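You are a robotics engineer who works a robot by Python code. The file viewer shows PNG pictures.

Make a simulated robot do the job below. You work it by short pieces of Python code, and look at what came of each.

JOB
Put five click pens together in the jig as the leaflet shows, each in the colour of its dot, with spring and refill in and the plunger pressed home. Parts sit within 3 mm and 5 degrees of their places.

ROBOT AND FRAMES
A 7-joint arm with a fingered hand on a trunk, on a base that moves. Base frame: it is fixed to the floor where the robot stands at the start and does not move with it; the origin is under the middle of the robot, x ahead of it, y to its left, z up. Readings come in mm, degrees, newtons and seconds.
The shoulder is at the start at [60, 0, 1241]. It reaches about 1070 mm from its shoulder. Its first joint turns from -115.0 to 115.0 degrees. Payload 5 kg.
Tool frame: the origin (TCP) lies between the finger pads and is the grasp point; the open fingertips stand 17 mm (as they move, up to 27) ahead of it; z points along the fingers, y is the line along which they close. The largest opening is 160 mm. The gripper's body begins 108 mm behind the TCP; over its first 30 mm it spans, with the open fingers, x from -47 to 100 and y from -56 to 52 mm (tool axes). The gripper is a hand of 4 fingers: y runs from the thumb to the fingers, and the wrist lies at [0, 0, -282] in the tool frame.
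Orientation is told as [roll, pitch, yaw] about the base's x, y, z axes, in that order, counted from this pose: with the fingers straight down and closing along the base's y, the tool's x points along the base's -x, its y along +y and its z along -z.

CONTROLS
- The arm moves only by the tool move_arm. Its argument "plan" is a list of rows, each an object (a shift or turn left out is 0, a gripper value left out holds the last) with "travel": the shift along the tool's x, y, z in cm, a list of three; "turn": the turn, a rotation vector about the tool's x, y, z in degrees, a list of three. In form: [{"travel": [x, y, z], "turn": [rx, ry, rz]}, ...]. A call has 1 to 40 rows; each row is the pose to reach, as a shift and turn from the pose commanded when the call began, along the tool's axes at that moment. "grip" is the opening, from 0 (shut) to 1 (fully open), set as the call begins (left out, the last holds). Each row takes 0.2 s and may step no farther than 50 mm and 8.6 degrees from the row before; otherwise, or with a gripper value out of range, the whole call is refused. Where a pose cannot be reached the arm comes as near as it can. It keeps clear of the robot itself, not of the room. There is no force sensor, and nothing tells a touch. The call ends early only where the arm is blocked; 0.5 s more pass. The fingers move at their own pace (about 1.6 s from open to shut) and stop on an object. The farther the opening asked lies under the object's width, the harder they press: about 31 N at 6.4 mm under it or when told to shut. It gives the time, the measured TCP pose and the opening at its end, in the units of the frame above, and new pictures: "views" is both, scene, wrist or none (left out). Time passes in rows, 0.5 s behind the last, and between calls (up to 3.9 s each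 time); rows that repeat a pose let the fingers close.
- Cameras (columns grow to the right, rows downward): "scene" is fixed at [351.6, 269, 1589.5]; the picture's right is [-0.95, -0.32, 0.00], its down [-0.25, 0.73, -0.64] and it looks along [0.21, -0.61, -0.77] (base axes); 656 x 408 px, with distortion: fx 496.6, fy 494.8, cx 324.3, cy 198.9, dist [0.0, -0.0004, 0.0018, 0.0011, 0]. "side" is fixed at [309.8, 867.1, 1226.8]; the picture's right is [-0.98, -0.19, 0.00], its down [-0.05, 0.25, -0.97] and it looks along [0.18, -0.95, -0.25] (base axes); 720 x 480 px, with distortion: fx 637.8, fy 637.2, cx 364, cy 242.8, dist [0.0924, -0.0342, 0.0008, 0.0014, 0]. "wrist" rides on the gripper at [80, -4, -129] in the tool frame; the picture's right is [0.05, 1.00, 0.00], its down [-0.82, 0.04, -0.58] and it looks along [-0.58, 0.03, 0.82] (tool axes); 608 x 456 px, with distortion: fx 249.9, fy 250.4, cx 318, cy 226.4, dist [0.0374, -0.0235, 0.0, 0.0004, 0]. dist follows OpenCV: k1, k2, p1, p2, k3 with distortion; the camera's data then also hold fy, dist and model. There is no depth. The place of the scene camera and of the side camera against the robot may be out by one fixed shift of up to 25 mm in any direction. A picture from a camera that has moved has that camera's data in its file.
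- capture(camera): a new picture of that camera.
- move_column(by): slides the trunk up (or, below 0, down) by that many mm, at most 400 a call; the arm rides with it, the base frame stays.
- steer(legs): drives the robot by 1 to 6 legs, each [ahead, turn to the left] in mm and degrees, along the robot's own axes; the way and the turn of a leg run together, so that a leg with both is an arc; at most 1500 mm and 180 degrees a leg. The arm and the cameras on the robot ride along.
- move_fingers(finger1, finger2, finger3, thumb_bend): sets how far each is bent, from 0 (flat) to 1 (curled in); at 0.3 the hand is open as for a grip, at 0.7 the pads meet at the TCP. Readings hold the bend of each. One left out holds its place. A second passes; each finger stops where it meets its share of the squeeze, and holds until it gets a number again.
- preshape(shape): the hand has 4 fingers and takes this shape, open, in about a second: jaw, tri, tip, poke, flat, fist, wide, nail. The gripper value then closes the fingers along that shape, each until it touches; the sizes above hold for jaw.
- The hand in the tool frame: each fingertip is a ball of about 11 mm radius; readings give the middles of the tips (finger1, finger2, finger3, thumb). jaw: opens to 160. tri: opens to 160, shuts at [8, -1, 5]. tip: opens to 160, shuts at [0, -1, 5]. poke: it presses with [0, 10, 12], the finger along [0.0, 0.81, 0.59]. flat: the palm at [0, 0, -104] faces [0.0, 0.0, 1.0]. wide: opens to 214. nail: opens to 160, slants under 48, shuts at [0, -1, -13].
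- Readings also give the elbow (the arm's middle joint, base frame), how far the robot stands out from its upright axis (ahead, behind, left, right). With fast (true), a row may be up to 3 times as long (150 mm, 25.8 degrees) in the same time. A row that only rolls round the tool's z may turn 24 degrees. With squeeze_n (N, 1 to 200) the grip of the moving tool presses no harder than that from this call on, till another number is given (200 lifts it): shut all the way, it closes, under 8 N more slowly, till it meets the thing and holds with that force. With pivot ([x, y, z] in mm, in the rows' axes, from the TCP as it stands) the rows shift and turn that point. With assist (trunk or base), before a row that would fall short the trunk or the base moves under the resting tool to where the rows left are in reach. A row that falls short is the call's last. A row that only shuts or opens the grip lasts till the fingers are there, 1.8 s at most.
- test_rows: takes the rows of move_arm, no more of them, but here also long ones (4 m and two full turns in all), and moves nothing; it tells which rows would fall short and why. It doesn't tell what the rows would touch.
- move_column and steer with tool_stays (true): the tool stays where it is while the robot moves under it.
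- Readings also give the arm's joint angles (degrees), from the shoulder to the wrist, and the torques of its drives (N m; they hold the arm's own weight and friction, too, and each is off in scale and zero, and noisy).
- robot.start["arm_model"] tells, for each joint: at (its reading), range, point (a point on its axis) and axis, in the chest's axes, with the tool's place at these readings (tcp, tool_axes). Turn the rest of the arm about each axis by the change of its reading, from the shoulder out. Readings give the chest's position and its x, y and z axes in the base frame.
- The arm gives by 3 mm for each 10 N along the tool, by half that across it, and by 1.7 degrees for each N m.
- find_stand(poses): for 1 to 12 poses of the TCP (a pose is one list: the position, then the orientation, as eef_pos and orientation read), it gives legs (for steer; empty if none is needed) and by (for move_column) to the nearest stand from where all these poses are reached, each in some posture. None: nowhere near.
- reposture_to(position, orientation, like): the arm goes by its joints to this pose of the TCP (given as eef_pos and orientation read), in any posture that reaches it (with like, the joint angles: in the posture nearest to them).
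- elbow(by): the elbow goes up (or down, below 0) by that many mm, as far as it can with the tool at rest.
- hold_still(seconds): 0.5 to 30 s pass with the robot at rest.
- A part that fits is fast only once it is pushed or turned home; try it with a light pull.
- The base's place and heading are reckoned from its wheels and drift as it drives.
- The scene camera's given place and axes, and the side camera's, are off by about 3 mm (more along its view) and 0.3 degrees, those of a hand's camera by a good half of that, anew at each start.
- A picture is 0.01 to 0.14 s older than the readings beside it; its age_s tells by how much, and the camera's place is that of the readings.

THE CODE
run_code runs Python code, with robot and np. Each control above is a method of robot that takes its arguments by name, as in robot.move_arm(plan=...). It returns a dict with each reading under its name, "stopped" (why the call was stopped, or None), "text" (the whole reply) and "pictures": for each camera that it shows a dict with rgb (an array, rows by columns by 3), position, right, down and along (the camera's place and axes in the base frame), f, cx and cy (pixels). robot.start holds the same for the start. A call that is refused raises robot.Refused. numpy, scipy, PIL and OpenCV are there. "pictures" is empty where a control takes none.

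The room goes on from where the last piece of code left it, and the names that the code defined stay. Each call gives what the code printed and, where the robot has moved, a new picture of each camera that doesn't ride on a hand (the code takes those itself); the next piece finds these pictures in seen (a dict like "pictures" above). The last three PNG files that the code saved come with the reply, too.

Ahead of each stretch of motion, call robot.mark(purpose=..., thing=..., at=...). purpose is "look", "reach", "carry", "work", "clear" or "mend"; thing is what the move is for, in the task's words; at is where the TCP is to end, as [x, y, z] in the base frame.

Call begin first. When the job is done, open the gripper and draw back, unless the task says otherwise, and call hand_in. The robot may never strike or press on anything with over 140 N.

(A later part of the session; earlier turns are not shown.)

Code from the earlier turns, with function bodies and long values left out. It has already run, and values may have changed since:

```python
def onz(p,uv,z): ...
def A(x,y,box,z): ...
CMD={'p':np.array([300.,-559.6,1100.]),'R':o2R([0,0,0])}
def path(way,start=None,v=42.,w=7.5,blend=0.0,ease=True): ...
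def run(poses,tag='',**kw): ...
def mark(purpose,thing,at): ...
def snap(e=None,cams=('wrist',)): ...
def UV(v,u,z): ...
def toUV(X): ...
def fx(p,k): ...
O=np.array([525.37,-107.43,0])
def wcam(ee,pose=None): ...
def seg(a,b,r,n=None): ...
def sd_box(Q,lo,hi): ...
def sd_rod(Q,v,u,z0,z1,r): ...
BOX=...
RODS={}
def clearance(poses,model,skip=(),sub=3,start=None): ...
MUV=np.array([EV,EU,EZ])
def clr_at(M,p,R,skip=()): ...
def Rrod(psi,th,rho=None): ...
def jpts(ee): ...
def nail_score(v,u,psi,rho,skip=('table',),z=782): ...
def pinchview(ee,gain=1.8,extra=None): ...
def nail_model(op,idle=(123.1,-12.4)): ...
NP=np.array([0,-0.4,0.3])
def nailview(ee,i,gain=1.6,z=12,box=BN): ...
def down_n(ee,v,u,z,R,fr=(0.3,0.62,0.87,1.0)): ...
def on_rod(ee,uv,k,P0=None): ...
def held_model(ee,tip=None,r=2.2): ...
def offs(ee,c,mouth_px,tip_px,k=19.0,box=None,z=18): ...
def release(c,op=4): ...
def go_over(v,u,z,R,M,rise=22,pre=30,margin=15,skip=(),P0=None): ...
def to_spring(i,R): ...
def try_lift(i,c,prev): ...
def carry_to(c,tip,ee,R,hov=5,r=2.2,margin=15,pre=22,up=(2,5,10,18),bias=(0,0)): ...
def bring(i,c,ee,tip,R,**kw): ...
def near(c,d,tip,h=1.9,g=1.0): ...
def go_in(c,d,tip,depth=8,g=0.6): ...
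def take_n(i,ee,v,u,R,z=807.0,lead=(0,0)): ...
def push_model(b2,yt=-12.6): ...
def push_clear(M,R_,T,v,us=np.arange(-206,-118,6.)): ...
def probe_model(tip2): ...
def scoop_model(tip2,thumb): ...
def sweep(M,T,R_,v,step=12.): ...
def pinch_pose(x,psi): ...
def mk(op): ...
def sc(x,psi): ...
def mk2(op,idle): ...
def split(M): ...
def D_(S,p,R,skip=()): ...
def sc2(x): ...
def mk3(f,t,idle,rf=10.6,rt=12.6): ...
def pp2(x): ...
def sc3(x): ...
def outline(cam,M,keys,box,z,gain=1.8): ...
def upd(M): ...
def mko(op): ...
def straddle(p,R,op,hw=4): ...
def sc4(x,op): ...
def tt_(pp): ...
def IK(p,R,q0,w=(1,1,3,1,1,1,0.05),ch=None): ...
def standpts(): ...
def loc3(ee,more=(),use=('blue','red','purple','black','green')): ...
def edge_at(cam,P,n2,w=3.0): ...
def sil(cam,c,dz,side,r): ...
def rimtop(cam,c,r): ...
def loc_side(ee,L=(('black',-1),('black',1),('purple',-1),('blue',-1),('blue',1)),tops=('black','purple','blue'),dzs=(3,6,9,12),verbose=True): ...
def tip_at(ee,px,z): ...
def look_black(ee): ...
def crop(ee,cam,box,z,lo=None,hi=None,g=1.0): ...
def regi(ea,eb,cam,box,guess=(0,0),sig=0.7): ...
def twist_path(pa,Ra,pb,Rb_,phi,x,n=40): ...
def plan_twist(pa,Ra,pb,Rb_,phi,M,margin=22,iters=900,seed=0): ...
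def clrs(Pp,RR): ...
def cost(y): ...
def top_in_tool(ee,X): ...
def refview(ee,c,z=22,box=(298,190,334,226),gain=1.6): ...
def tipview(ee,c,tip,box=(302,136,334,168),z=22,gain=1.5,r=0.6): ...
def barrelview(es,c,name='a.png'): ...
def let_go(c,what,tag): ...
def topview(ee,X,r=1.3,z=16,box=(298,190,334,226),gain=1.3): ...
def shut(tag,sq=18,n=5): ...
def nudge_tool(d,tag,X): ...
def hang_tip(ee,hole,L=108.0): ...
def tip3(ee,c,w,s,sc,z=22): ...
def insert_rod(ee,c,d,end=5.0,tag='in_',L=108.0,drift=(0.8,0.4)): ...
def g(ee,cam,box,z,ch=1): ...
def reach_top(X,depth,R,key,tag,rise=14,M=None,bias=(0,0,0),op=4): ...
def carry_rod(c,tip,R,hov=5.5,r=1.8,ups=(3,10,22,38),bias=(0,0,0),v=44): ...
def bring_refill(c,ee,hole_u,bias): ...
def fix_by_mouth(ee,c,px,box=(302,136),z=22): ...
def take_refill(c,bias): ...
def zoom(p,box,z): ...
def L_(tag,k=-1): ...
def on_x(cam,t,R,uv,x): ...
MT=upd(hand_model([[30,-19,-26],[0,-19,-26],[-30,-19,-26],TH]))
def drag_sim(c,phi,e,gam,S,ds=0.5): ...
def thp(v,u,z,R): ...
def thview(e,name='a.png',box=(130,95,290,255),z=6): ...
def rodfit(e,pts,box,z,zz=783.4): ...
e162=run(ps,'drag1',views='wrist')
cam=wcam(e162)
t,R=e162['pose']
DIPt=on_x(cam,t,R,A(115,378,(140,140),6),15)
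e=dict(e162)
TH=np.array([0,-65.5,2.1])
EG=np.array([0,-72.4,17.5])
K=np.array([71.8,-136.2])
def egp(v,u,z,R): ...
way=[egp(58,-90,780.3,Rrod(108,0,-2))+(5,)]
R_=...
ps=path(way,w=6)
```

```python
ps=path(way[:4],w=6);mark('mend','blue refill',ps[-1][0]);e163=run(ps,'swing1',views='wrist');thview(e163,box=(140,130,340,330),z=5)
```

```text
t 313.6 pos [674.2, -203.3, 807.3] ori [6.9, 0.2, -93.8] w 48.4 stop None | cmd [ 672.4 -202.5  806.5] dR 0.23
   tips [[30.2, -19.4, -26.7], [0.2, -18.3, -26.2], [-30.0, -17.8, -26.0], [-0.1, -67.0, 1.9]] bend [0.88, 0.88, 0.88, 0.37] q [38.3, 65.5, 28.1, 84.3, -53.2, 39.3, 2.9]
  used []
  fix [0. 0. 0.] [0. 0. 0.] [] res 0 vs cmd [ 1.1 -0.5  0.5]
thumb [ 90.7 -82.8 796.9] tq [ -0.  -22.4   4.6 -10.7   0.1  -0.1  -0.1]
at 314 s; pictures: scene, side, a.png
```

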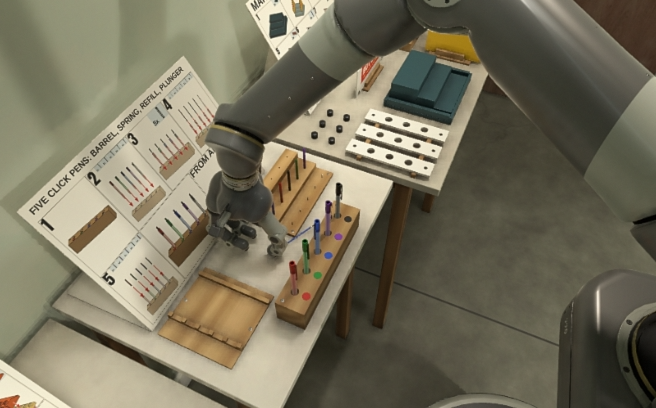

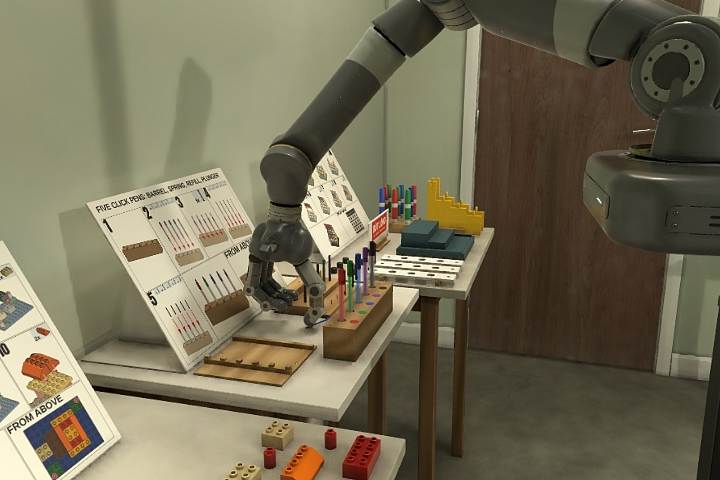

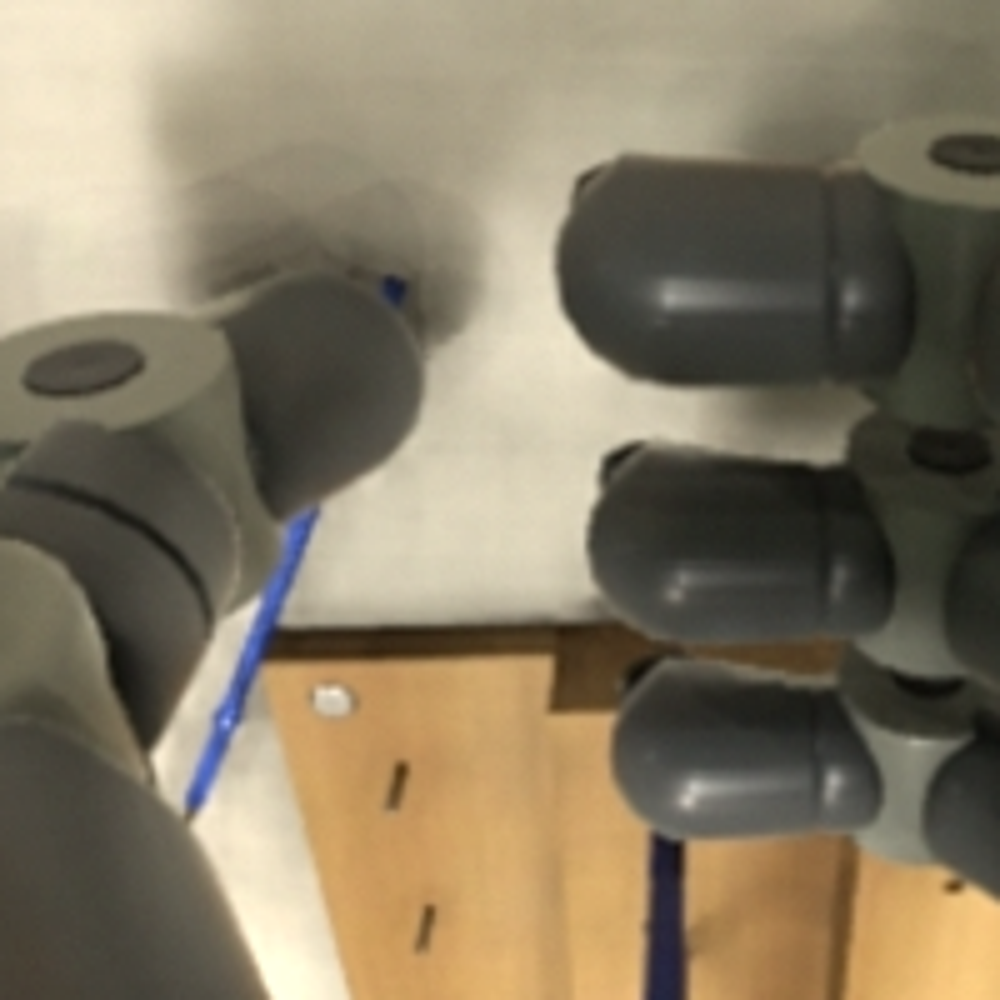

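```python
P=rodfit(e163,[(396,278),(306,512),(228,720),(193,810)],(140,130),5)
way=[]
for ph,r_,psi,rho in((30,50,92,-8),(40,51,94,-9),(50,52,96,-10),(60,52,98,-11)):
    a=np.radians(ph);n=np.array([np.cos(a),-np.sin(a)]);c=K+r_*np.array([np.sin(a),np.cos(a)])-2.5*n
    R_=Rrod(psi,0,rho);x=(MUV@R_[:,0])[:2];c=c+6.5*x
    way.append(egp(c[0],c[1],780.3,R_)+(6,));print(ph,np.round(c,1))
ps=path(way,w=6);print(len(ps));c_=clearance(ps,MT,skip=(('th','table'),));s=tt_(ps);print(s)
if c_>7 and 'every row' in s:
    mark('mend','blue refill',ps[-1][0]);e164=run(ps,'swing2',views='wrist');thview(e164,box=(120,130,320,330),z=5)
```

```text
[[97.5, -76.0], [80.6, -112.5], [62.5, -152.6], [53.1, -172.9]] phi 24.6
30 [ 94.4 -85.2]
40 [102.2 -89. ]
50 [109.3 -94.4]
60 [ 114.7 -101.6]
6
  clear: [('f3-st3', 8.9, 5), ('th-st2', 21.4, 5), ('f3-st2', 21.7, 5), ('disc-st2', 22.6, 5), ('th-st1', 22.9, 5), ('f3-leaflet', 25.3, 5)]
every row is in reach
t 315.3 pos [697.2, -217.6, 812.7] ori [11.0, -0.1, -87.6] w 48.4 stop None | cmd [ 697.  -217.3  811.3] dR 0.18
   tips [[30.2, -19.4, -26.7], [0.2, -18.3, -26.2], [-30.0, -17.8, -26.0], [-0.1, -67.0, 1.9]] bend [0.88, 0.88, 0.88, 0.37] q [40.6, 66.9, 30.3, 82.0, -54.0, 37.1, -4.1]
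  used ['p_blue']
  fix [ 0.32 -0.3   0.68] [-0.01  0.01  0.01] [] res 0.7 vs cmd [0.7 0.3 1.6]
thumb [ 117.8 -101.3  798.3] tq [  0.5 -23.3   5.8 -11.    0.1  -0.3   0. ]
at 315 s; pictures: scene, side, a.png
```

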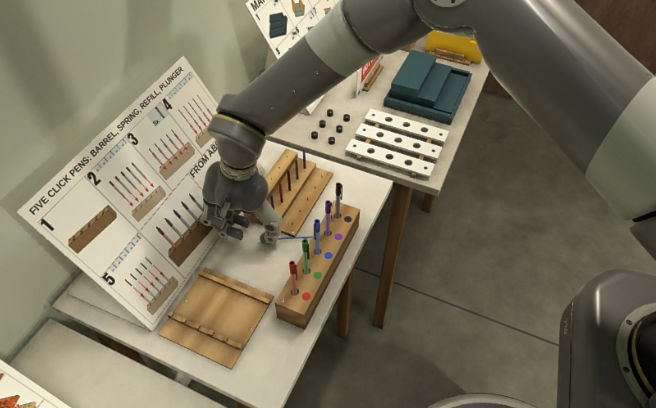

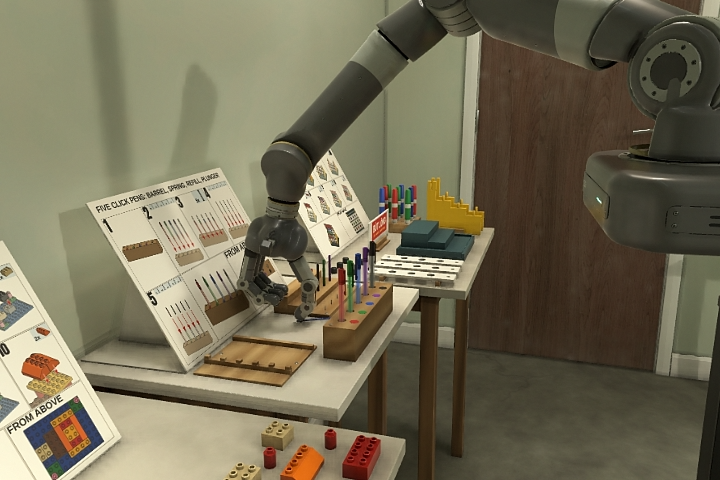

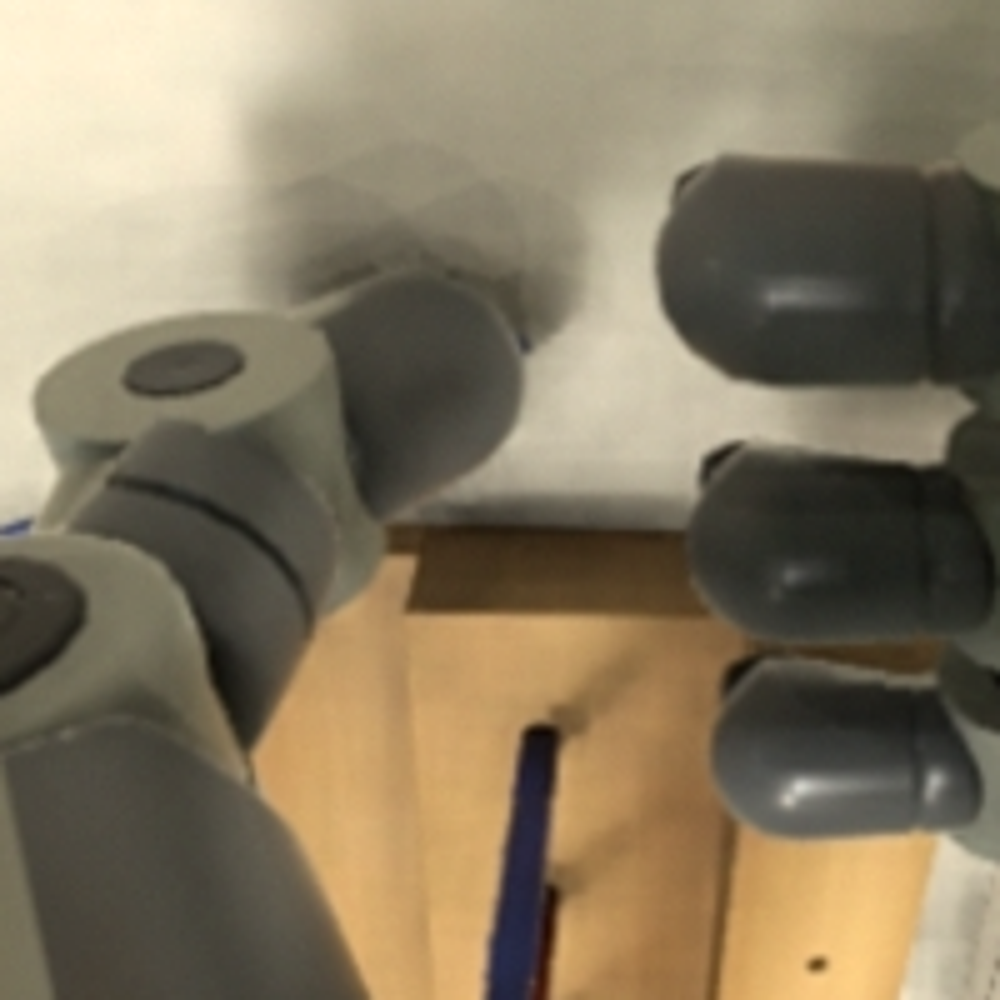

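```python
snap(e164,('scene',))
crop(e164,'wrist',(60,180,240,290),7,0,230).save('a.png');crop(e164,'scene',(255,215,335,265),14,0,230).save('b.png')
```

```text
at 315 s; pictures: a.png, b.png
```

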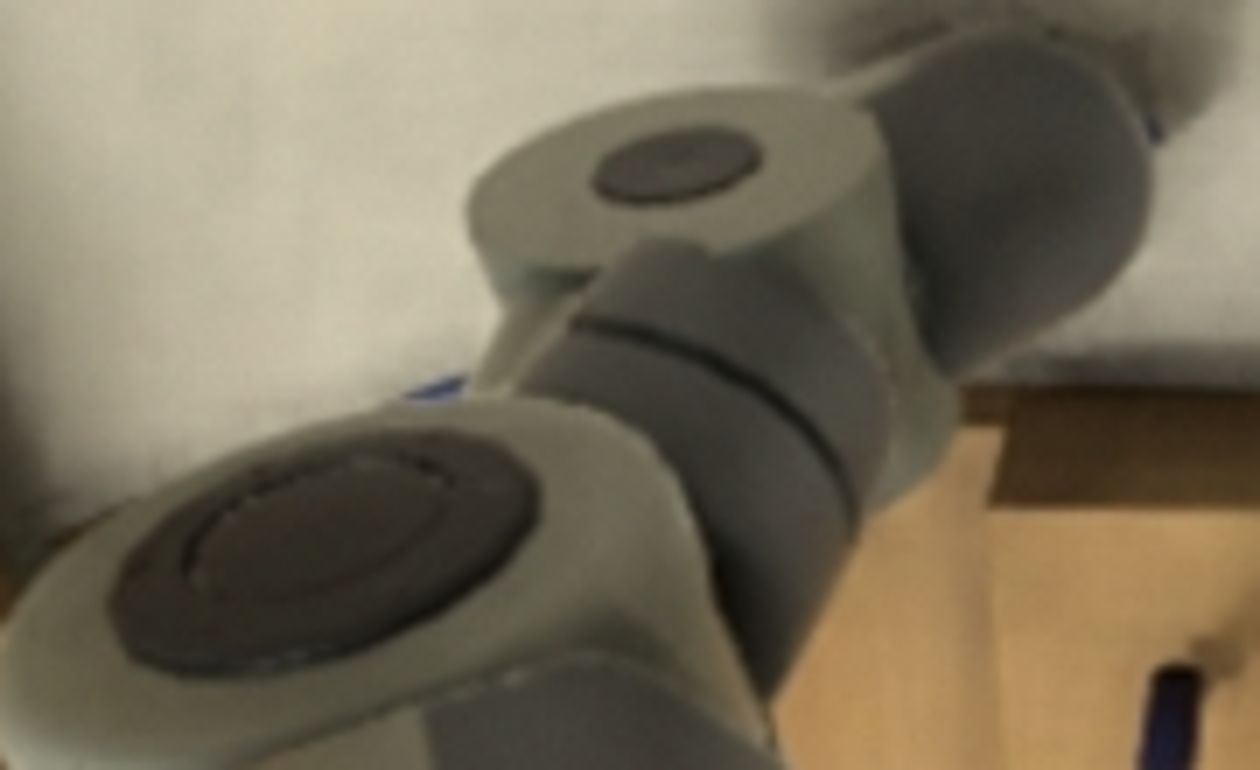

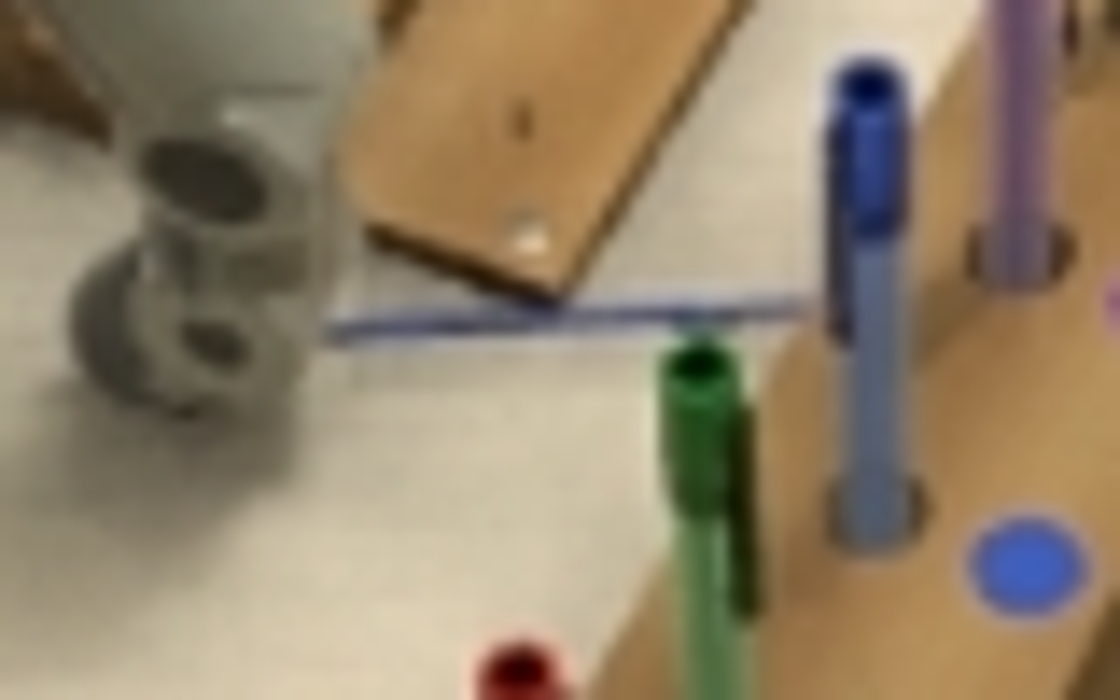

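```python
P=rodfit(e164,[(1160,130),(435,392)],(60,180),7)
Sx=fx(e164['pictures']['scene'],'S');PS=[toUV(onz(Sx,A(*p,(255,215),14),783.4)) for p in((330,336),(690,311),(810,305))];print(np.round(PS,1),np.degrees(np.arctan2(*(PS[0]-PS[2])[:2])))
TH=np.array([0,-67,1.9]);EG=np.array([0,-74,17.3])
for psi in(130,140,150,160,170,180):
  for th in(0,-8,-15,-22):
    R=Rrod(psi,th,-8);out=[]
    for q in((52,-162),(56,-135),(66,-105),(78,-75)):
        p=egp(*q,782,R)[0];S_={k:v for k,v in MT.items()};out.append(min((round(clr_at({k:v},p,R,skip=('table',)),1),k) for k,v in S_.items()))
    print(psi,th,np.round(MUV@R[:,2],2),out,round(clr_at({k:MT[k] for k in('f1','f2','f3')},p,R),1))
```

```text
[[128.2, -103.7], [63.7, -137.8]] phi 62.2
[[  99.6 -119.4  783.4]
 [  54.7 -144.7  783.4]
 [  39.4 -152.9  783.4]] 60.91539957784781
130 0 [ 0.11  0.09 -0.99] [(np.float64(5.4), 'th'), (np.float64(3.0), 'th'), (np.float64(23.1), 'disc'), (np.float64(31.8), 'f1')] 31.8
130 -8 [ 0.2  -0.02 -0.98] [(np.float64(-6.9), 'cam'), (np.float64(4.6), 'th'), (np.float64(7.1), 'cam'), (np.float64(25.8), 'f1')] 25.8
130 -15 [ 0.27 -0.11 -0.96] [(np.float64(-13.4), 'cam'), (np.float64(-11.2), 'cam'), (np.float64(3.8), 'cam'), (np.float64(18.7), 'palm')] 20.1
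130 -22 [ 0.35 -0.19 -0.92] [(np.float64(-17.9), 'palm'), (np.float64(-21.3), 'cam'), (np.float64(-0.1), 'palm'), (np.float64(5.1), 'palm')] 14.2
140 0 [ 0.09  0.11 -0.99] [(np.float64(6.1), 'th'), (np.float64(3.5), 'cam'), (np.float64(13.1), 'cam'), (np.float64(22.6), 'cam')] 30.3
140 -8 [ 0.2   0.02 -0.98] [(np.float64(-12.3), 'cam'), (np.float64(-8.1), 'cam'), (np.float64(-11.5), 'cam'), (np.float64(13.4), 'cam')] 24.9
140 -15 [ 0.29 -0.06 -0.96] [(np.float64(-10.8), 'cam'), (np.float64(-7.5), 'palm'), (np.float64(-13.4), 'cam'), (np.float64(11.0), 'palm')] 19.7
140 -22 [ 0.37 -0.13 -0.92] [(np.float64(-25.7), 'palm'), (np.float64(-9.9), 'palm'), (np.float64(-15.5), 'palm'), (np.float64(-7.2), 'palm')] 14.2
150 0 [ 0.07  0.12 -0.99] [(np.float64(1.2), 'cam'), (np.float64(0.6), 'cam'), (np.float64(7.7), 'cam'), (np.float64(8.6), 'cam')] 29.7
150 -8 [ 0.19  0.05 -0.98] [(np.float64(-3.2), 'palm'), (np.float64(-6.9), 'cam'), (np.float64(-12.3), 'cam'), (np.float64(-4.6), 'cam')] 24.6
150 -15 [ 0.29 -0.01 -0.96] [(np.float64(-8.0), 'palm'), (np.float64(-18.2), 'palm'), (np.float64(-9.7), 'palm'), (np.float64(4.3), 'cam')] 19.7
150 -22 [ 0.39 -0.06 -0.92] [(np.float64(-14.3), 'palm'), (np.float64(-19.6), 'palm'), (np.float64(-24.0), 'palm'), (np.float64(-10.0), 'palm')] 14.2
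160 0 [ 0.05  0.13 -0.99] [(np.float64(2.0), 'cam'), (np.float64(2.7), 'cam'), (np.float64(1.3), 'cam'), (np.float64(1.2), 'cam')] 29.6
160 -8 [ 0.18  0.08 -0.98] [(np.float64(-12.1), 'palm'), (np.float64(-9.7), 'palm'), (np.float64(4.2), 'cam'), (np.float64(-12.3), 'cam')] 24.7
160 -15 [ 0.29  0.04 -0.96] [(np.float64(-21.1), 'palm'), (np.float64(-26.4), 'palm'), (np.float64(-7.6), 'palm'), (np.float64(-7.5), 'cam')] 19.7
160 -22 [ 0.4   0.   -0.92] [(np.float64(-22.0), 'palm'), (np.float64(-18.2), 'palm'), (np.float64(-16.1), 'palm'), (np.float64(-17.3), 'palm')] 14.2
170 0 [ 0.02  0.14 -0.99] [(np.float64(-2.1), 'f1'), (np.float64(1.9), 'f1'), (np.float64(1.1), 'cam'), (np.float64(1.6), 'cam')] 23.9
170 -8 [ 0.16  0.11 -0.98] [(np.float64(-20.4), 'palm'), (np.float64(-9.5), 'palm'), (np.float64(-2.9), 'palm'), (np.float64(-1.9), 'cam')] 17.2
170 -15 [ 0.28  0.09 -0.96] [(np.float64(-22.3), 'palm'), (np.float64(-21.9), 'palm'), (np.float64(-18.3), 'palm'), (np.float64(-12.9), 'palm')] 12.0
170 -22 [ 0.39  0.07 -0.92] [(np.float64(-24.8), 'palm'), (np.float64(-16.5), 'palm'), (np.float64(-22.3), 'palm'), (np.float64(-25.1), 'palm')] 4.3
180 0 [ 0.    0.14 -0.99] [(np.float64(-11.5), 'f1'), (np.float64(-7.5), 'f1'), (np.float64(2.5), 'f1'), (np.float64(3.5), 'cam')] 14.5
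180 -8 [ 0.14  0.14 -0.98] [(np.float64(-23.2), 'palm'), (np.float64(-16.5), 'palm'), (np.float64(-10.7), 'palm'), (np.float64(2.0), 'palm')] 6.2
180 -15 [ 0.26  0.14 -0.96] [(np.float64(-24.0), 'f1'), (np.float64(-20.9), 'f1'), (np.float64(-23.7), 'palm'), (np.float64(-15.0), 'palm')] -1.8
180 -22 [ 0.37  0.14 -0.92] [(np.float64(-28.8), 'f1'), (np.float64(-26.2), 'f1'), (np.float64(-19.4), 'palm'), (np.float64(-19.5), 'palm')] -10.3
at 315 s; pictures: none, as the robot has not moved
```

```python
R2=Rrod(128,0,-7);R3=Rrod(132,0,-7)
way=[egp(113,-99.5,788,Rrod(99,0,-11))+(7,),egp(100,-108,799,Rrod(105,0,-10))+(14,),egp(58,-150,799,Rrod(124,0,-7))+(20,),egp(52.5,-160,790,R2)+(10,),egp(52.5,-160,780.6,R2)+(5,),egp(53,-148,780.3,R2)+(6,),egp(54,-134,780.3,R2)+(6,),egp(59,-116,780.3,R3)+(6,)]
ps=path(way,w=6);print(len(ps));c_=clearance(ps,MT,skip=(('th','table'),));s=tt_(ps);print(s)
if c_>3 and 'every row' in s:
    mark('mend','blue refill',ps[-1][0]);e165=run(ps,'push1',views='wrist');thview(e165,box=(120,110,360,330),z=5);snap(e165,('scene',));crop(e165,'scene',(245,205,335,275),12,0,230).save('b.png')
```

```text
18
  clear: [('th-st1', 2.8, 12), ('f3-p_blue', 4.7, 7), ('f3-st3', 10.0, 0), ('disc-jig', 10.2, 9), ('th-jig', 10.8, 8), ('cam-clip_green', 16.4, 11)]
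every row is in reach
at 315 s; pictures: scene, side
```

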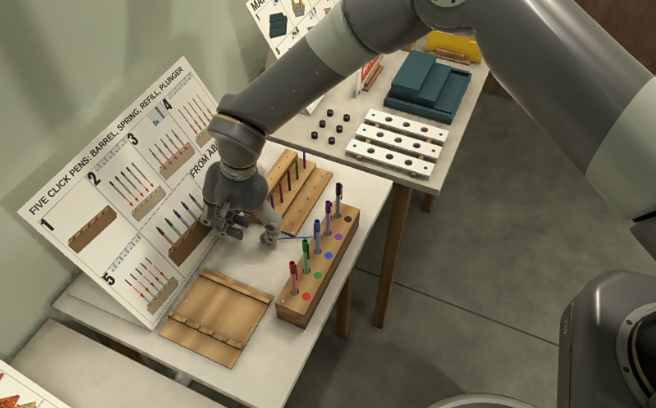

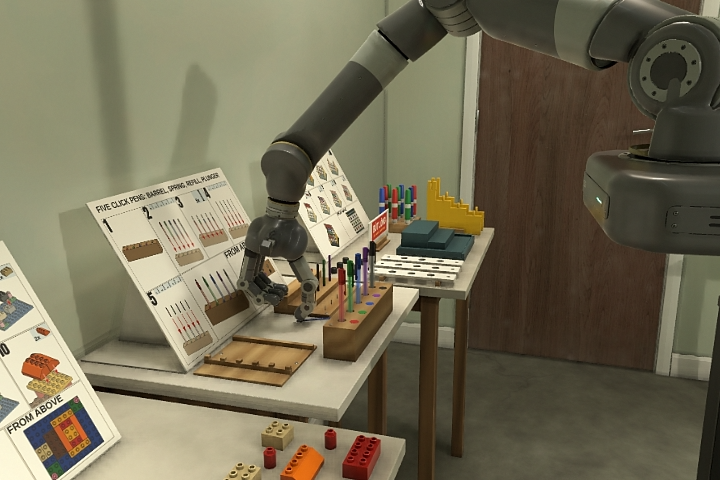

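```python
R2=Rrod(131,0,-7);R3=Rrod(132,0,-7)
way=[egp(113,-99.5,788,Rrod(100,0,-11))+(7,),egp(98,-108,799,Rrod(112,0,-10))+(14,),egp(57,-149,799,Rrod(129,0,-7))+(20,),egp(50.5,-160,790,R2)+(10,),egp(50.5,-160,780.6,R2)+(5,),egp(51,-148,780.3,R2)+(6,),egp(52.5,-134,780.3,R2)+(6,),egp(58,-116,780.3,R3)+(6,)]
ps=path(way,w=6);print(len(ps));c_=clearance(ps,MT,skip=(('th','table'),));s=tt_(ps);print(s)
if c_>4 and 'every row' in s:
    mark('mend','blue refill',ps[-1][0]);e165=run(ps,'push1',views='wrist');thview(e165,box=(120,110,360,330),z=5);snap(e165,('scene',));crop(e165,'scene',(245,205,335,275),12,0,230).save('b.png')
```

```text
19
  clear: [('th-st1', 4.5, 14), ('disc-jig', 8.2, 10), ('th-jig', 9.1, 10), ('f3-p_blue', 9.2, 9), ('f3-st3', 10.0, 0), ('cam-clip_green', 10.3, 12)]
every row is in reach
t 319.6 pos [628.0, -187.0, 807.3] ori [6.9, -0.2, -53.7] w 48.4 stop None | cmd [ 629.  -186.5  806.5] dR 0.23
   tips [[30.2, -19.4, -26.7], [0.2, -18.3, -26.2], [-30.0, -17.8, -26.0], [-0.1, -67.0, 1.9]] bend [0.88, 0.88, 0.88, 0.37] q [47.3, 65.8, 36.3, 92.1, -61.1, 40.4, -34.0]
  used []
  fix [0. 0. 0.] [0. 0. 0.] [] res 0 vs cmd [-0.7 -0.2  0.5]
thumb [  61.3 -113.   796.9] tq [  0.3 -22.6   7.   -9.1   0.3  -0.2   0. ]
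at 320 s; pictures: scene, side, a.png, b.png
```

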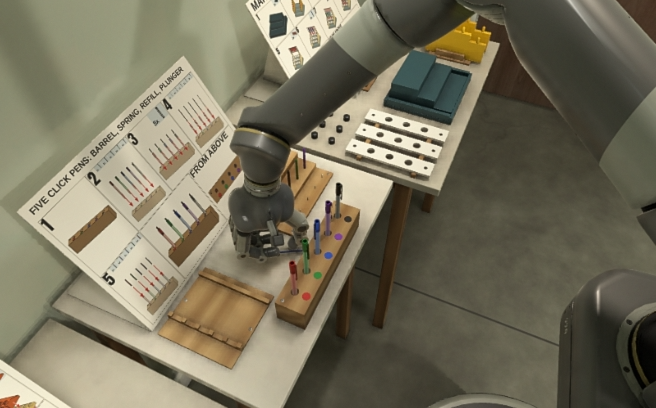

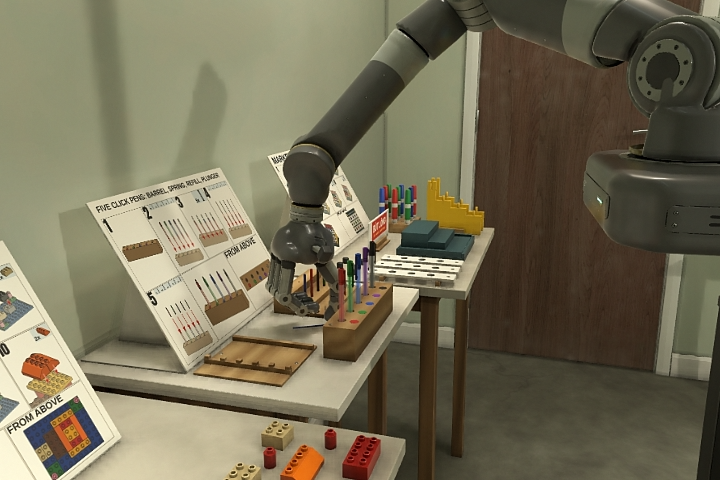

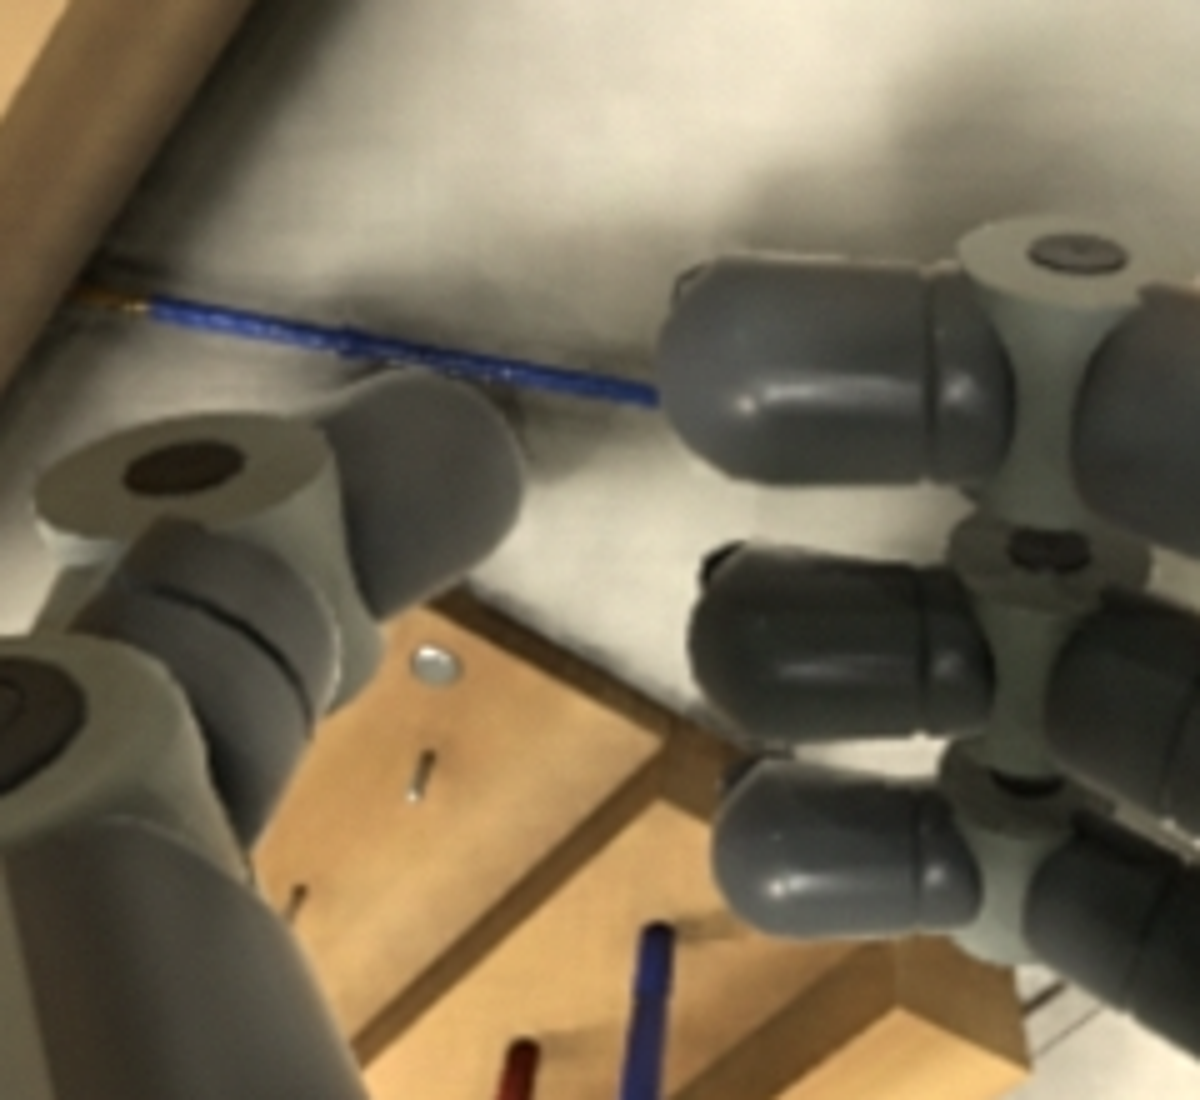

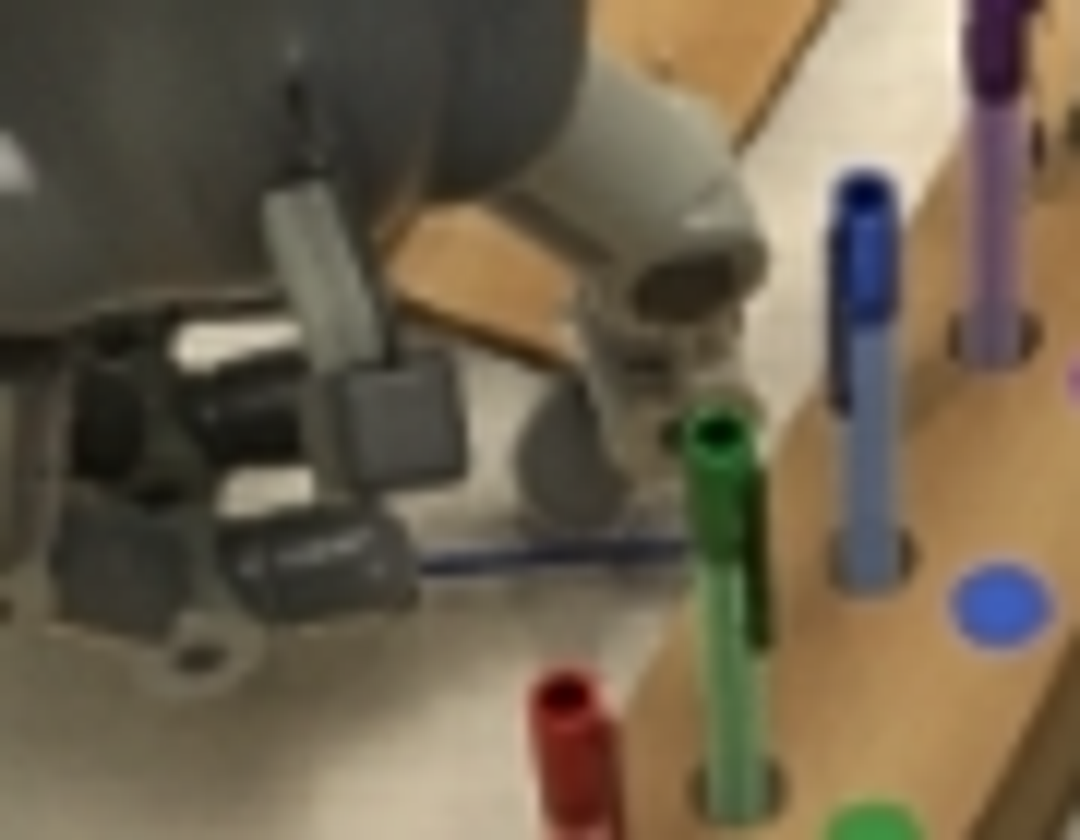

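```python
P=rodfit(e165,[(655,396),(350,343),(152,307),(78,293)],(120,110),5)
MN=upd(mko(12))
def gtest(v,u,psi,th=0,rho=0,M=MN):
    R=Rrod(psi,th,rho);p=UV(v,u,782)-R@NP
    S={}
    for k,Sx_ in M.items():
        Q=((Sx_[:,:3]@R.T+p)-O)@MUV.T
        for b,B in list(BOX.items())+list(RODS.items()):
            if b=='table':continue
            d=(sd_box(Q,*B) if b in BOX else sd_rod(Q,*B))-Sx_[:,3];S[k+'-'+b]=round(float(d.min()),1)
    return sorted(S.items(),key=lambda q:q[1])[:4]
for v,u in((95,-82),(100,-78),(105,-75),(110,-72),(105,-65),(110,-60),(115,-55)):
    for psi in(165,180,195):print(v,u,psi,gtest(v,u,psi))
```

```text
[[78.1, -92.6], [47.0, -110.7], [28.7, -121.2], [22.1, -124.9]] phi 60.0
95 -82 165 [('cam-clip_green', -6.4), ('cam-b_green', -3.6), ('f3-rail', -1.1), ('f1-rack', 2.3)]
95 -82 180 [('cam-clip_blue', -15.4), ('cam-b_blue', -12.6), ('f1-rack', 2.3), ('f3-rack', 2.3)]
95 -82 195 [('cam-clip_blue', -6.9), ('cam-b_blue', -4.1), ('th-st2', 0.8), ('f1-jig', 1.1)]
100 -78 165 [('cam-clip_green', -5.4), ('cam-b_green', -2.6), ('f3-rail', 1.6), ('f1-rack', 2.3)]
100 -78 180 [('cam-clip_blue', -9.1), ('cam-b_blue', -6.3), ('f1-rack', 2.3), ('f3-rack', 2.3)]
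100 -78 195 [('cam-clip_blue', -5.6), ('cam-b_blue', -2.8), ('th-st2', 2.0), ('f3-rack', 2.3)]
105 -75 165 [('cam-clip_green', -2.1), ('cam-b_green', 0.7), ('f1-rack', 2.3), ('f3-rack', 2.3)]
105 -75 180 [('cam-clip_blue', -3.3), ('cam-b_blue', -0.5), ('f1-rack', 2.3), ('f3-rack', 2.3)]
105 -75 195 [('cam-clip_blue', -2.1), ('cam-b_blue', 0.7), ('f3-rack', 2.3), ('f1-rack', 2.5)]
110 -72 165 [('cam-clip_green', 2.0), ('f1-rack', 2.3), ('f3-rack', 2.3), ('cam-b_green', 4.8)]
110 -72 180 [('f1-rack', 2.3), ('f3-rack', 2.3), ('cam-clip_blue', 2.5), ('cam-b_blue', 5.3)]
110 -72 195 [('cam-clip_blue', 2.2), ('f1-rack', 2.3), ('f3-rack', 2.3), ('cam-b_blue', 5.0)]
105 -65 165 [('cam-clip_green', -4.6), ('cam-b_green', -1.8), ('f1-rack', 2.3), ('f3-rack', 2.3)]
105 -65 180 [('f1-rack', 2.3), ('f3-rack', 2.3), ('cam-clip_green', 2.5), ('cam-clip_blue', 3.1)]
105 -65 195 [('cam-clip_blue', -2.6), ('cam-b_blue', 0.2), ('f3-rack', 2.3), ('f1-rack', 2.5)]
110 -60 165 [('cam-clip_green', 0.3), ('f1-rack', 2.3), ('f3-rack', 2.3), ('cam-b_green', 3.1)]
110 -60 180 [('f1-rack', 2.3), ('f3-rack', 2.3), ('cam-clip_green', 3.1), ('cam-b_green', 5.9)]
110 -60 195 [('f1-rack', 2.3), ('f3-rack', 2.3), ('cam-clip_blue', 3.5), ('cam-b_blue', 6.3)]
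115 -55 165 [('f1-rack', 2.3), ('f3-rack', 2.3), ('cam-clip_green', 6.0), ('cam-b_green', 8.8)]
115 -55 180 [('f1-rack', 2.3), ('f3-rack', 2.3), ('cam-clip_green', 5.5), ('cam-b_green', 8.3)]
115 -55 195 [('f1-rack', 2.3), ('f3-rack', 2.3), ('cam-clip_blue', 9.6), ('f2-rack', 10.1)]
at 320 s; pictures: none, as the robot has not moved
```

```python
R4=Rrod(120,0,-1)
way=[egp(52,-124,783,Rrod(127,0,-4))+(8,),egp(43.5,-130,782.5,R4)+(7,),egp(42.5,-125,780.3,R4)+(5,),egp(42.5,-78,780.3,R4)+(6,)]
ps=path(way,w=6);print(len(ps));c_=clearance(ps,MT,skip=(('th','table'),));s=tt_(ps);print(s)
if c_>2.5 and 'every row' in s:
    mark('mend','blue refill',ps[-1][0]);e166=run(ps,'push2',views='wrist');thview(e166,box=(120,110,360,330),z=5);snap(e166,('scene',));crop(e166,'scene',(235,215,325,285),12,0,230).save('b.png')
```

```text
14
  clear: [('disc-jig', 3.8, 5), ('th-jig', 4.3, 5), ('th-st1', 11.3, 1), ('f3-st2', 16.8, 4), ('cam-clip_red', 20.0, 0), ('disc-b_blue', 21.2, 9)]
every row is in reach
t 322.9 pos [627.7, -159.2, 798.4] ori [1.2, -0.2, -65.7] w 48.4 stop None | cmd [ 627.  -159.   798.9] dR 0.29
   tips [[30.2, -19.4, -26.7], [0.2, -18.3, -26.2], [-30.0, -17.8, -26.0], [-0.1, -67.0, 1.9]] bend [0.88, 0.88, 0.88, 0.37] q [39.2, 65.1, 31.9, 90.7, -60.7, 44.2, -18.2]
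  used []
  fix [0. 0. 0.] [0. 0. 0.] [] res 0 vs cmd [ 0.  -0.6 -0.4]
thumb [ 48.5 -75.3 795.1] tq [ -0.1 -23.2   5.4  -8.7   0.2  -0.1  -0. ]
at 323 s; pictures: scene, side, a.png, b.png
```

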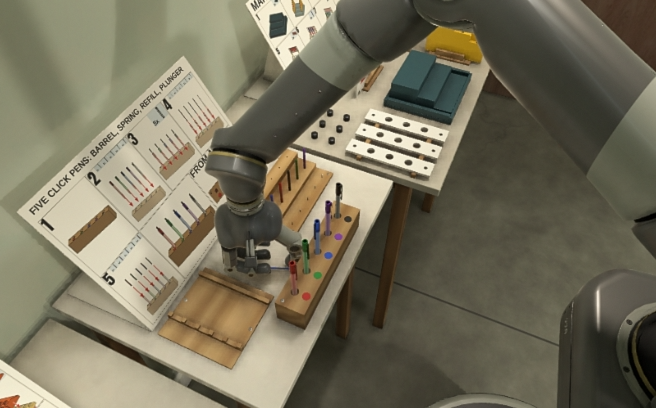

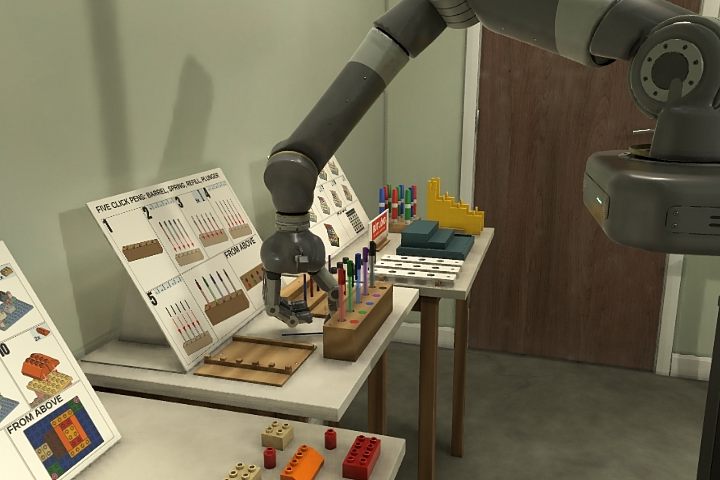

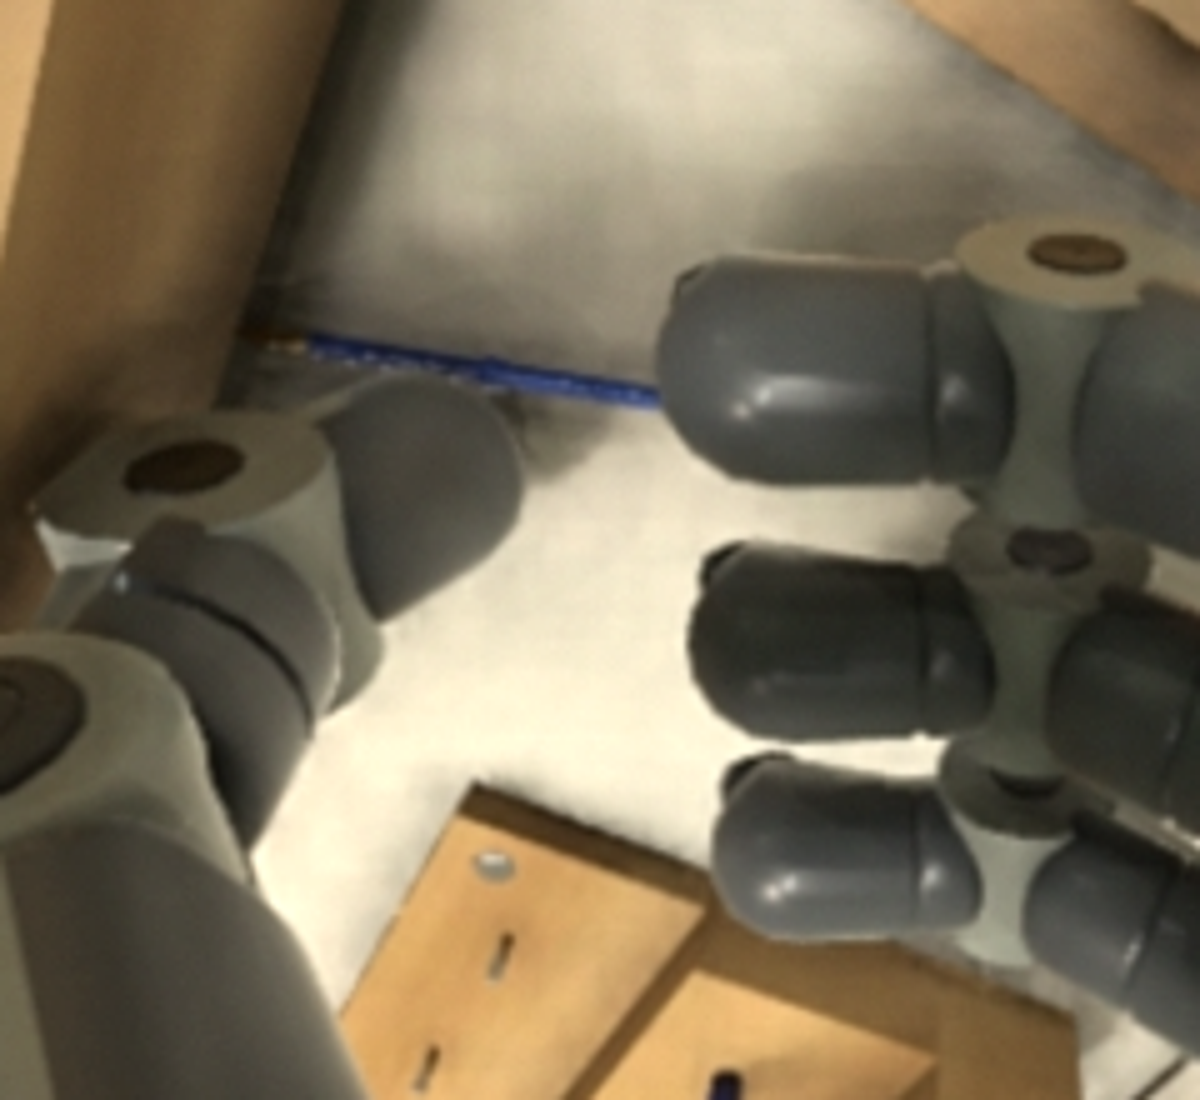

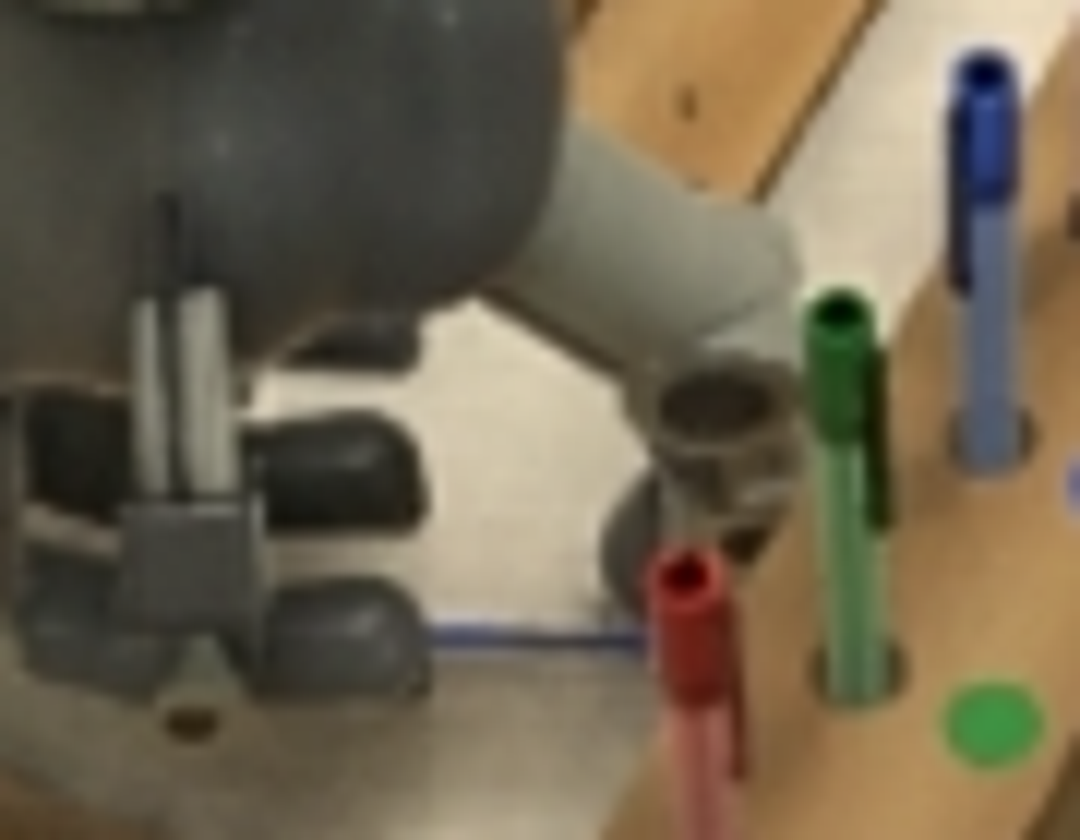

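```python
P=rodfit(e166,[(655,397),(490,371),(308,346),(243,338)],(120,110),5)
ax=(P[0]-P[-1])[:2];ax/=np.linalg.norm(ax);TIPB=P[-1][:2];print('back',TIPB+112*ax)
for over in(18,24,30):
  g=TIPB+(112-over)*ax
  for psi in(180,190,200):
    for th,rho in((0,0),(4,0),(7,-1.5)):print(over,np.round(g),psi,th,np.round(MUV@Rrod(psi,th,rho)[:,2],2),gtest(g[0],g[1],psi,th,rho))
```

```text
[[67.8, -57.3], [49.4, -64.8], [30.0, -73.3], [23.3, -76.4]] phi 66.8
back [126.19270443 -32.19707688]
18 [110. -39.] 180 0 [ 0.  0. -1.] [('cam-clip_green', -1.4), ('f2-rail', 0.3), ('cam-b_green', 1.4), ('f1-rack', 2.3)]
18 [110. -39.] 180 4 [-0.07  0.   -1.  ] [('f2-rail', 0.2), ('f3-rack', 0.2), ('f1-rack', 4.4), ('f2-rack', 4.8)]
18 [110. -39.] 180 7 [-0.12  0.03 -0.99] [('f2-rail', 1.3), ('f3-rack', 1.7), ('f2-rack', 5.7), ('f3-teeth', 8.2)]
18 [110. -39.] 190 0 [ 0.  0. -1.] [('f2-rail', 0.7), ('cam-clip_green', 1.6), ('f1-rack', 2.3), ('f3-rack', 2.3)]
18 [110. -39.] 190 4 [-0.07 -0.01 -1.  ] [('f3-rack', 0.2), ('f2-rail', 0.5), ('f1-rack', 4.4), ('f3-teeth', 4.4)]
18 [110. -39.] 190 7 [-0.12  0.   -0.99] [('f2-rail', 1.5), ('f3-rack', 1.7), ('f3-teeth', 4.6), ('f2-rack', 5.7)]
18 [110. -39.] 200 0 [ 0.  0. -1.] [('f2-rail', 2.1), ('f3-rack', 2.3), ('f1-rack', 3.9), ('f2-rack', 5.5)]
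18 [110. -39.] 200 4 [-0.07 -0.02 -1.  ] [('f3-rack', 0.2), ('f2-rail', 1.7), ('f3-teeth', 5.2), ('f2-rack', 5.3)]
18 [110. -39.] 200 7 [-0.12 -0.02 -0.99] [('f3-rack', 1.7), ('f2-rail', 2.5), ('f3-teeth', 5.3), ('f2-rack', 6.0)]
24 [104. -42.] 180 0 [ 0.  0. -1.] [('cam-clip_green', -6.8), ('cam-b_green', -4.0), ('f2-rail', 1.9), ('f1-rack', 2.3)]
24 [104. -42.] 180 4 [-0.07  0.   -1.  ] [('f3-rack', 0.2), ('f2-rail', 1.9), ('cam-clip_green', 3.1), ('f1-rack', 4.4)]
24 [104. -42.] 180 7 [-0.12  0.03 -0.99] [('f3-rack', 1.7), ('f2-rail', 3.0), ('f2-rack', 6.5), ('f1-rack', 9.1)]
24 [104. -42.] 190 0 [ 0.  0. -1.] [('cam-clip_green', -2.3), ('cam-b_green', 0.5), ('f1-rack', 2.3), ('f3-rack', 2.3)]
24 [104. -42.] 190 4 [-0.07 -0.01 -1.  ] [('f3-rack', 0.2), ('f2-rail', 2.2), ('f1-rack', 4.4), ('f2-rack', 5.7)]
24 [104. -42.] 190 7 [-0.12  0.   -0.99] [('f3-rack', 1.7), ('f2-rail', 3.1), ('f2-rack', 6.5), ('f3-teeth', 7.0)]
24 [104. -42.] 200 0 [ 0.  0. -1.] [('f3-rack', 2.3), ('f2-rail', 4.0), ('cam-clip_blue', 4.4), ('f2-rack', 6.3)]
24 [104. -42.] 200 4 [-0.07 -0.02 -1.  ] [('f3-rack', 0.2), ('f2-rail', 3.5), ('f2-rack', 6.1), ('f3-teeth', 7.6)]
24 [104. -42.] 200 7 [-0.12 -0.02 -0.99] [('f3-rack', 1.7), ('f2-rail', 4.2), ('f2-rack', 6.9), ('f3-teeth', 7.7)]
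30 [ 99. -44.] 180 0 [ 0.  0. -1.] [('cam-clip_green', -12.4), ('cam-b_green', -9.6), ('f1-rack', 2.3), ('f3-rack', 2.3)]
30 [ 99. -44.] 180 4 [-0.07  0.   -1.  ] [('cam-clip_green', -2.5), ('f3-rack', 0.2), ('cam-b_green', 0.3), ('f2-rail', 3.8)]
30 [ 99. -44.] 180 7 [-0.12  0.03 -0.99] [('f3-rack', 1.7), ('f2-rail', 4.8), ('cam-clip_green', 5.3), ('f2-rack', 7.3)]
30 [ 99. -44.] 190 0 [ 0.  0. -1.] [('cam-clip_green', -5.2), ('cam-b_green', -2.4), ('f1-rack', 2.3), ('f3-rack', 2.3)]
30 [ 99. -44.] 190 4 [-0.07 -0.01 -1.  ] [('f3-rack', 0.2), ('cam-clip_green', 1.7), ('f2-rail', 4.1), ('f1-rack', 4.4)]
30 [ 99. -44.] 190 7 [-0.12  0.   -0.99] [('f3-rack', 1.7), ('f2-rail', 4.9), ('f2-rack', 7.3), ('f1-rack', 9.1)]
30 [ 99. -44.] 200 0 [ 0.  0. -1.] [('cam-clip_blue', -1.5), ('cam-b_blue', 1.3), ('f3-rack', 2.3), ('f1-jig', 4.2)]
30 [ 99. -44.] 200 4 [-0.07 -0.02 -1.  ] [('f3-rack', 0.2), ('f2-rail', 5.5), ('f2-rack', 6.6), ('f1-jig', 7.2)]
30 [ 99. -44.] 200 7 [-0.12 -0.02 -0.99] [('f3-rack', 1.7), ('f2-rail', 6.1), ('f2-rack', 7.6), ('f1-jig', 9.5)]
at 323 s; pictures: none, as the robot has not moved
```

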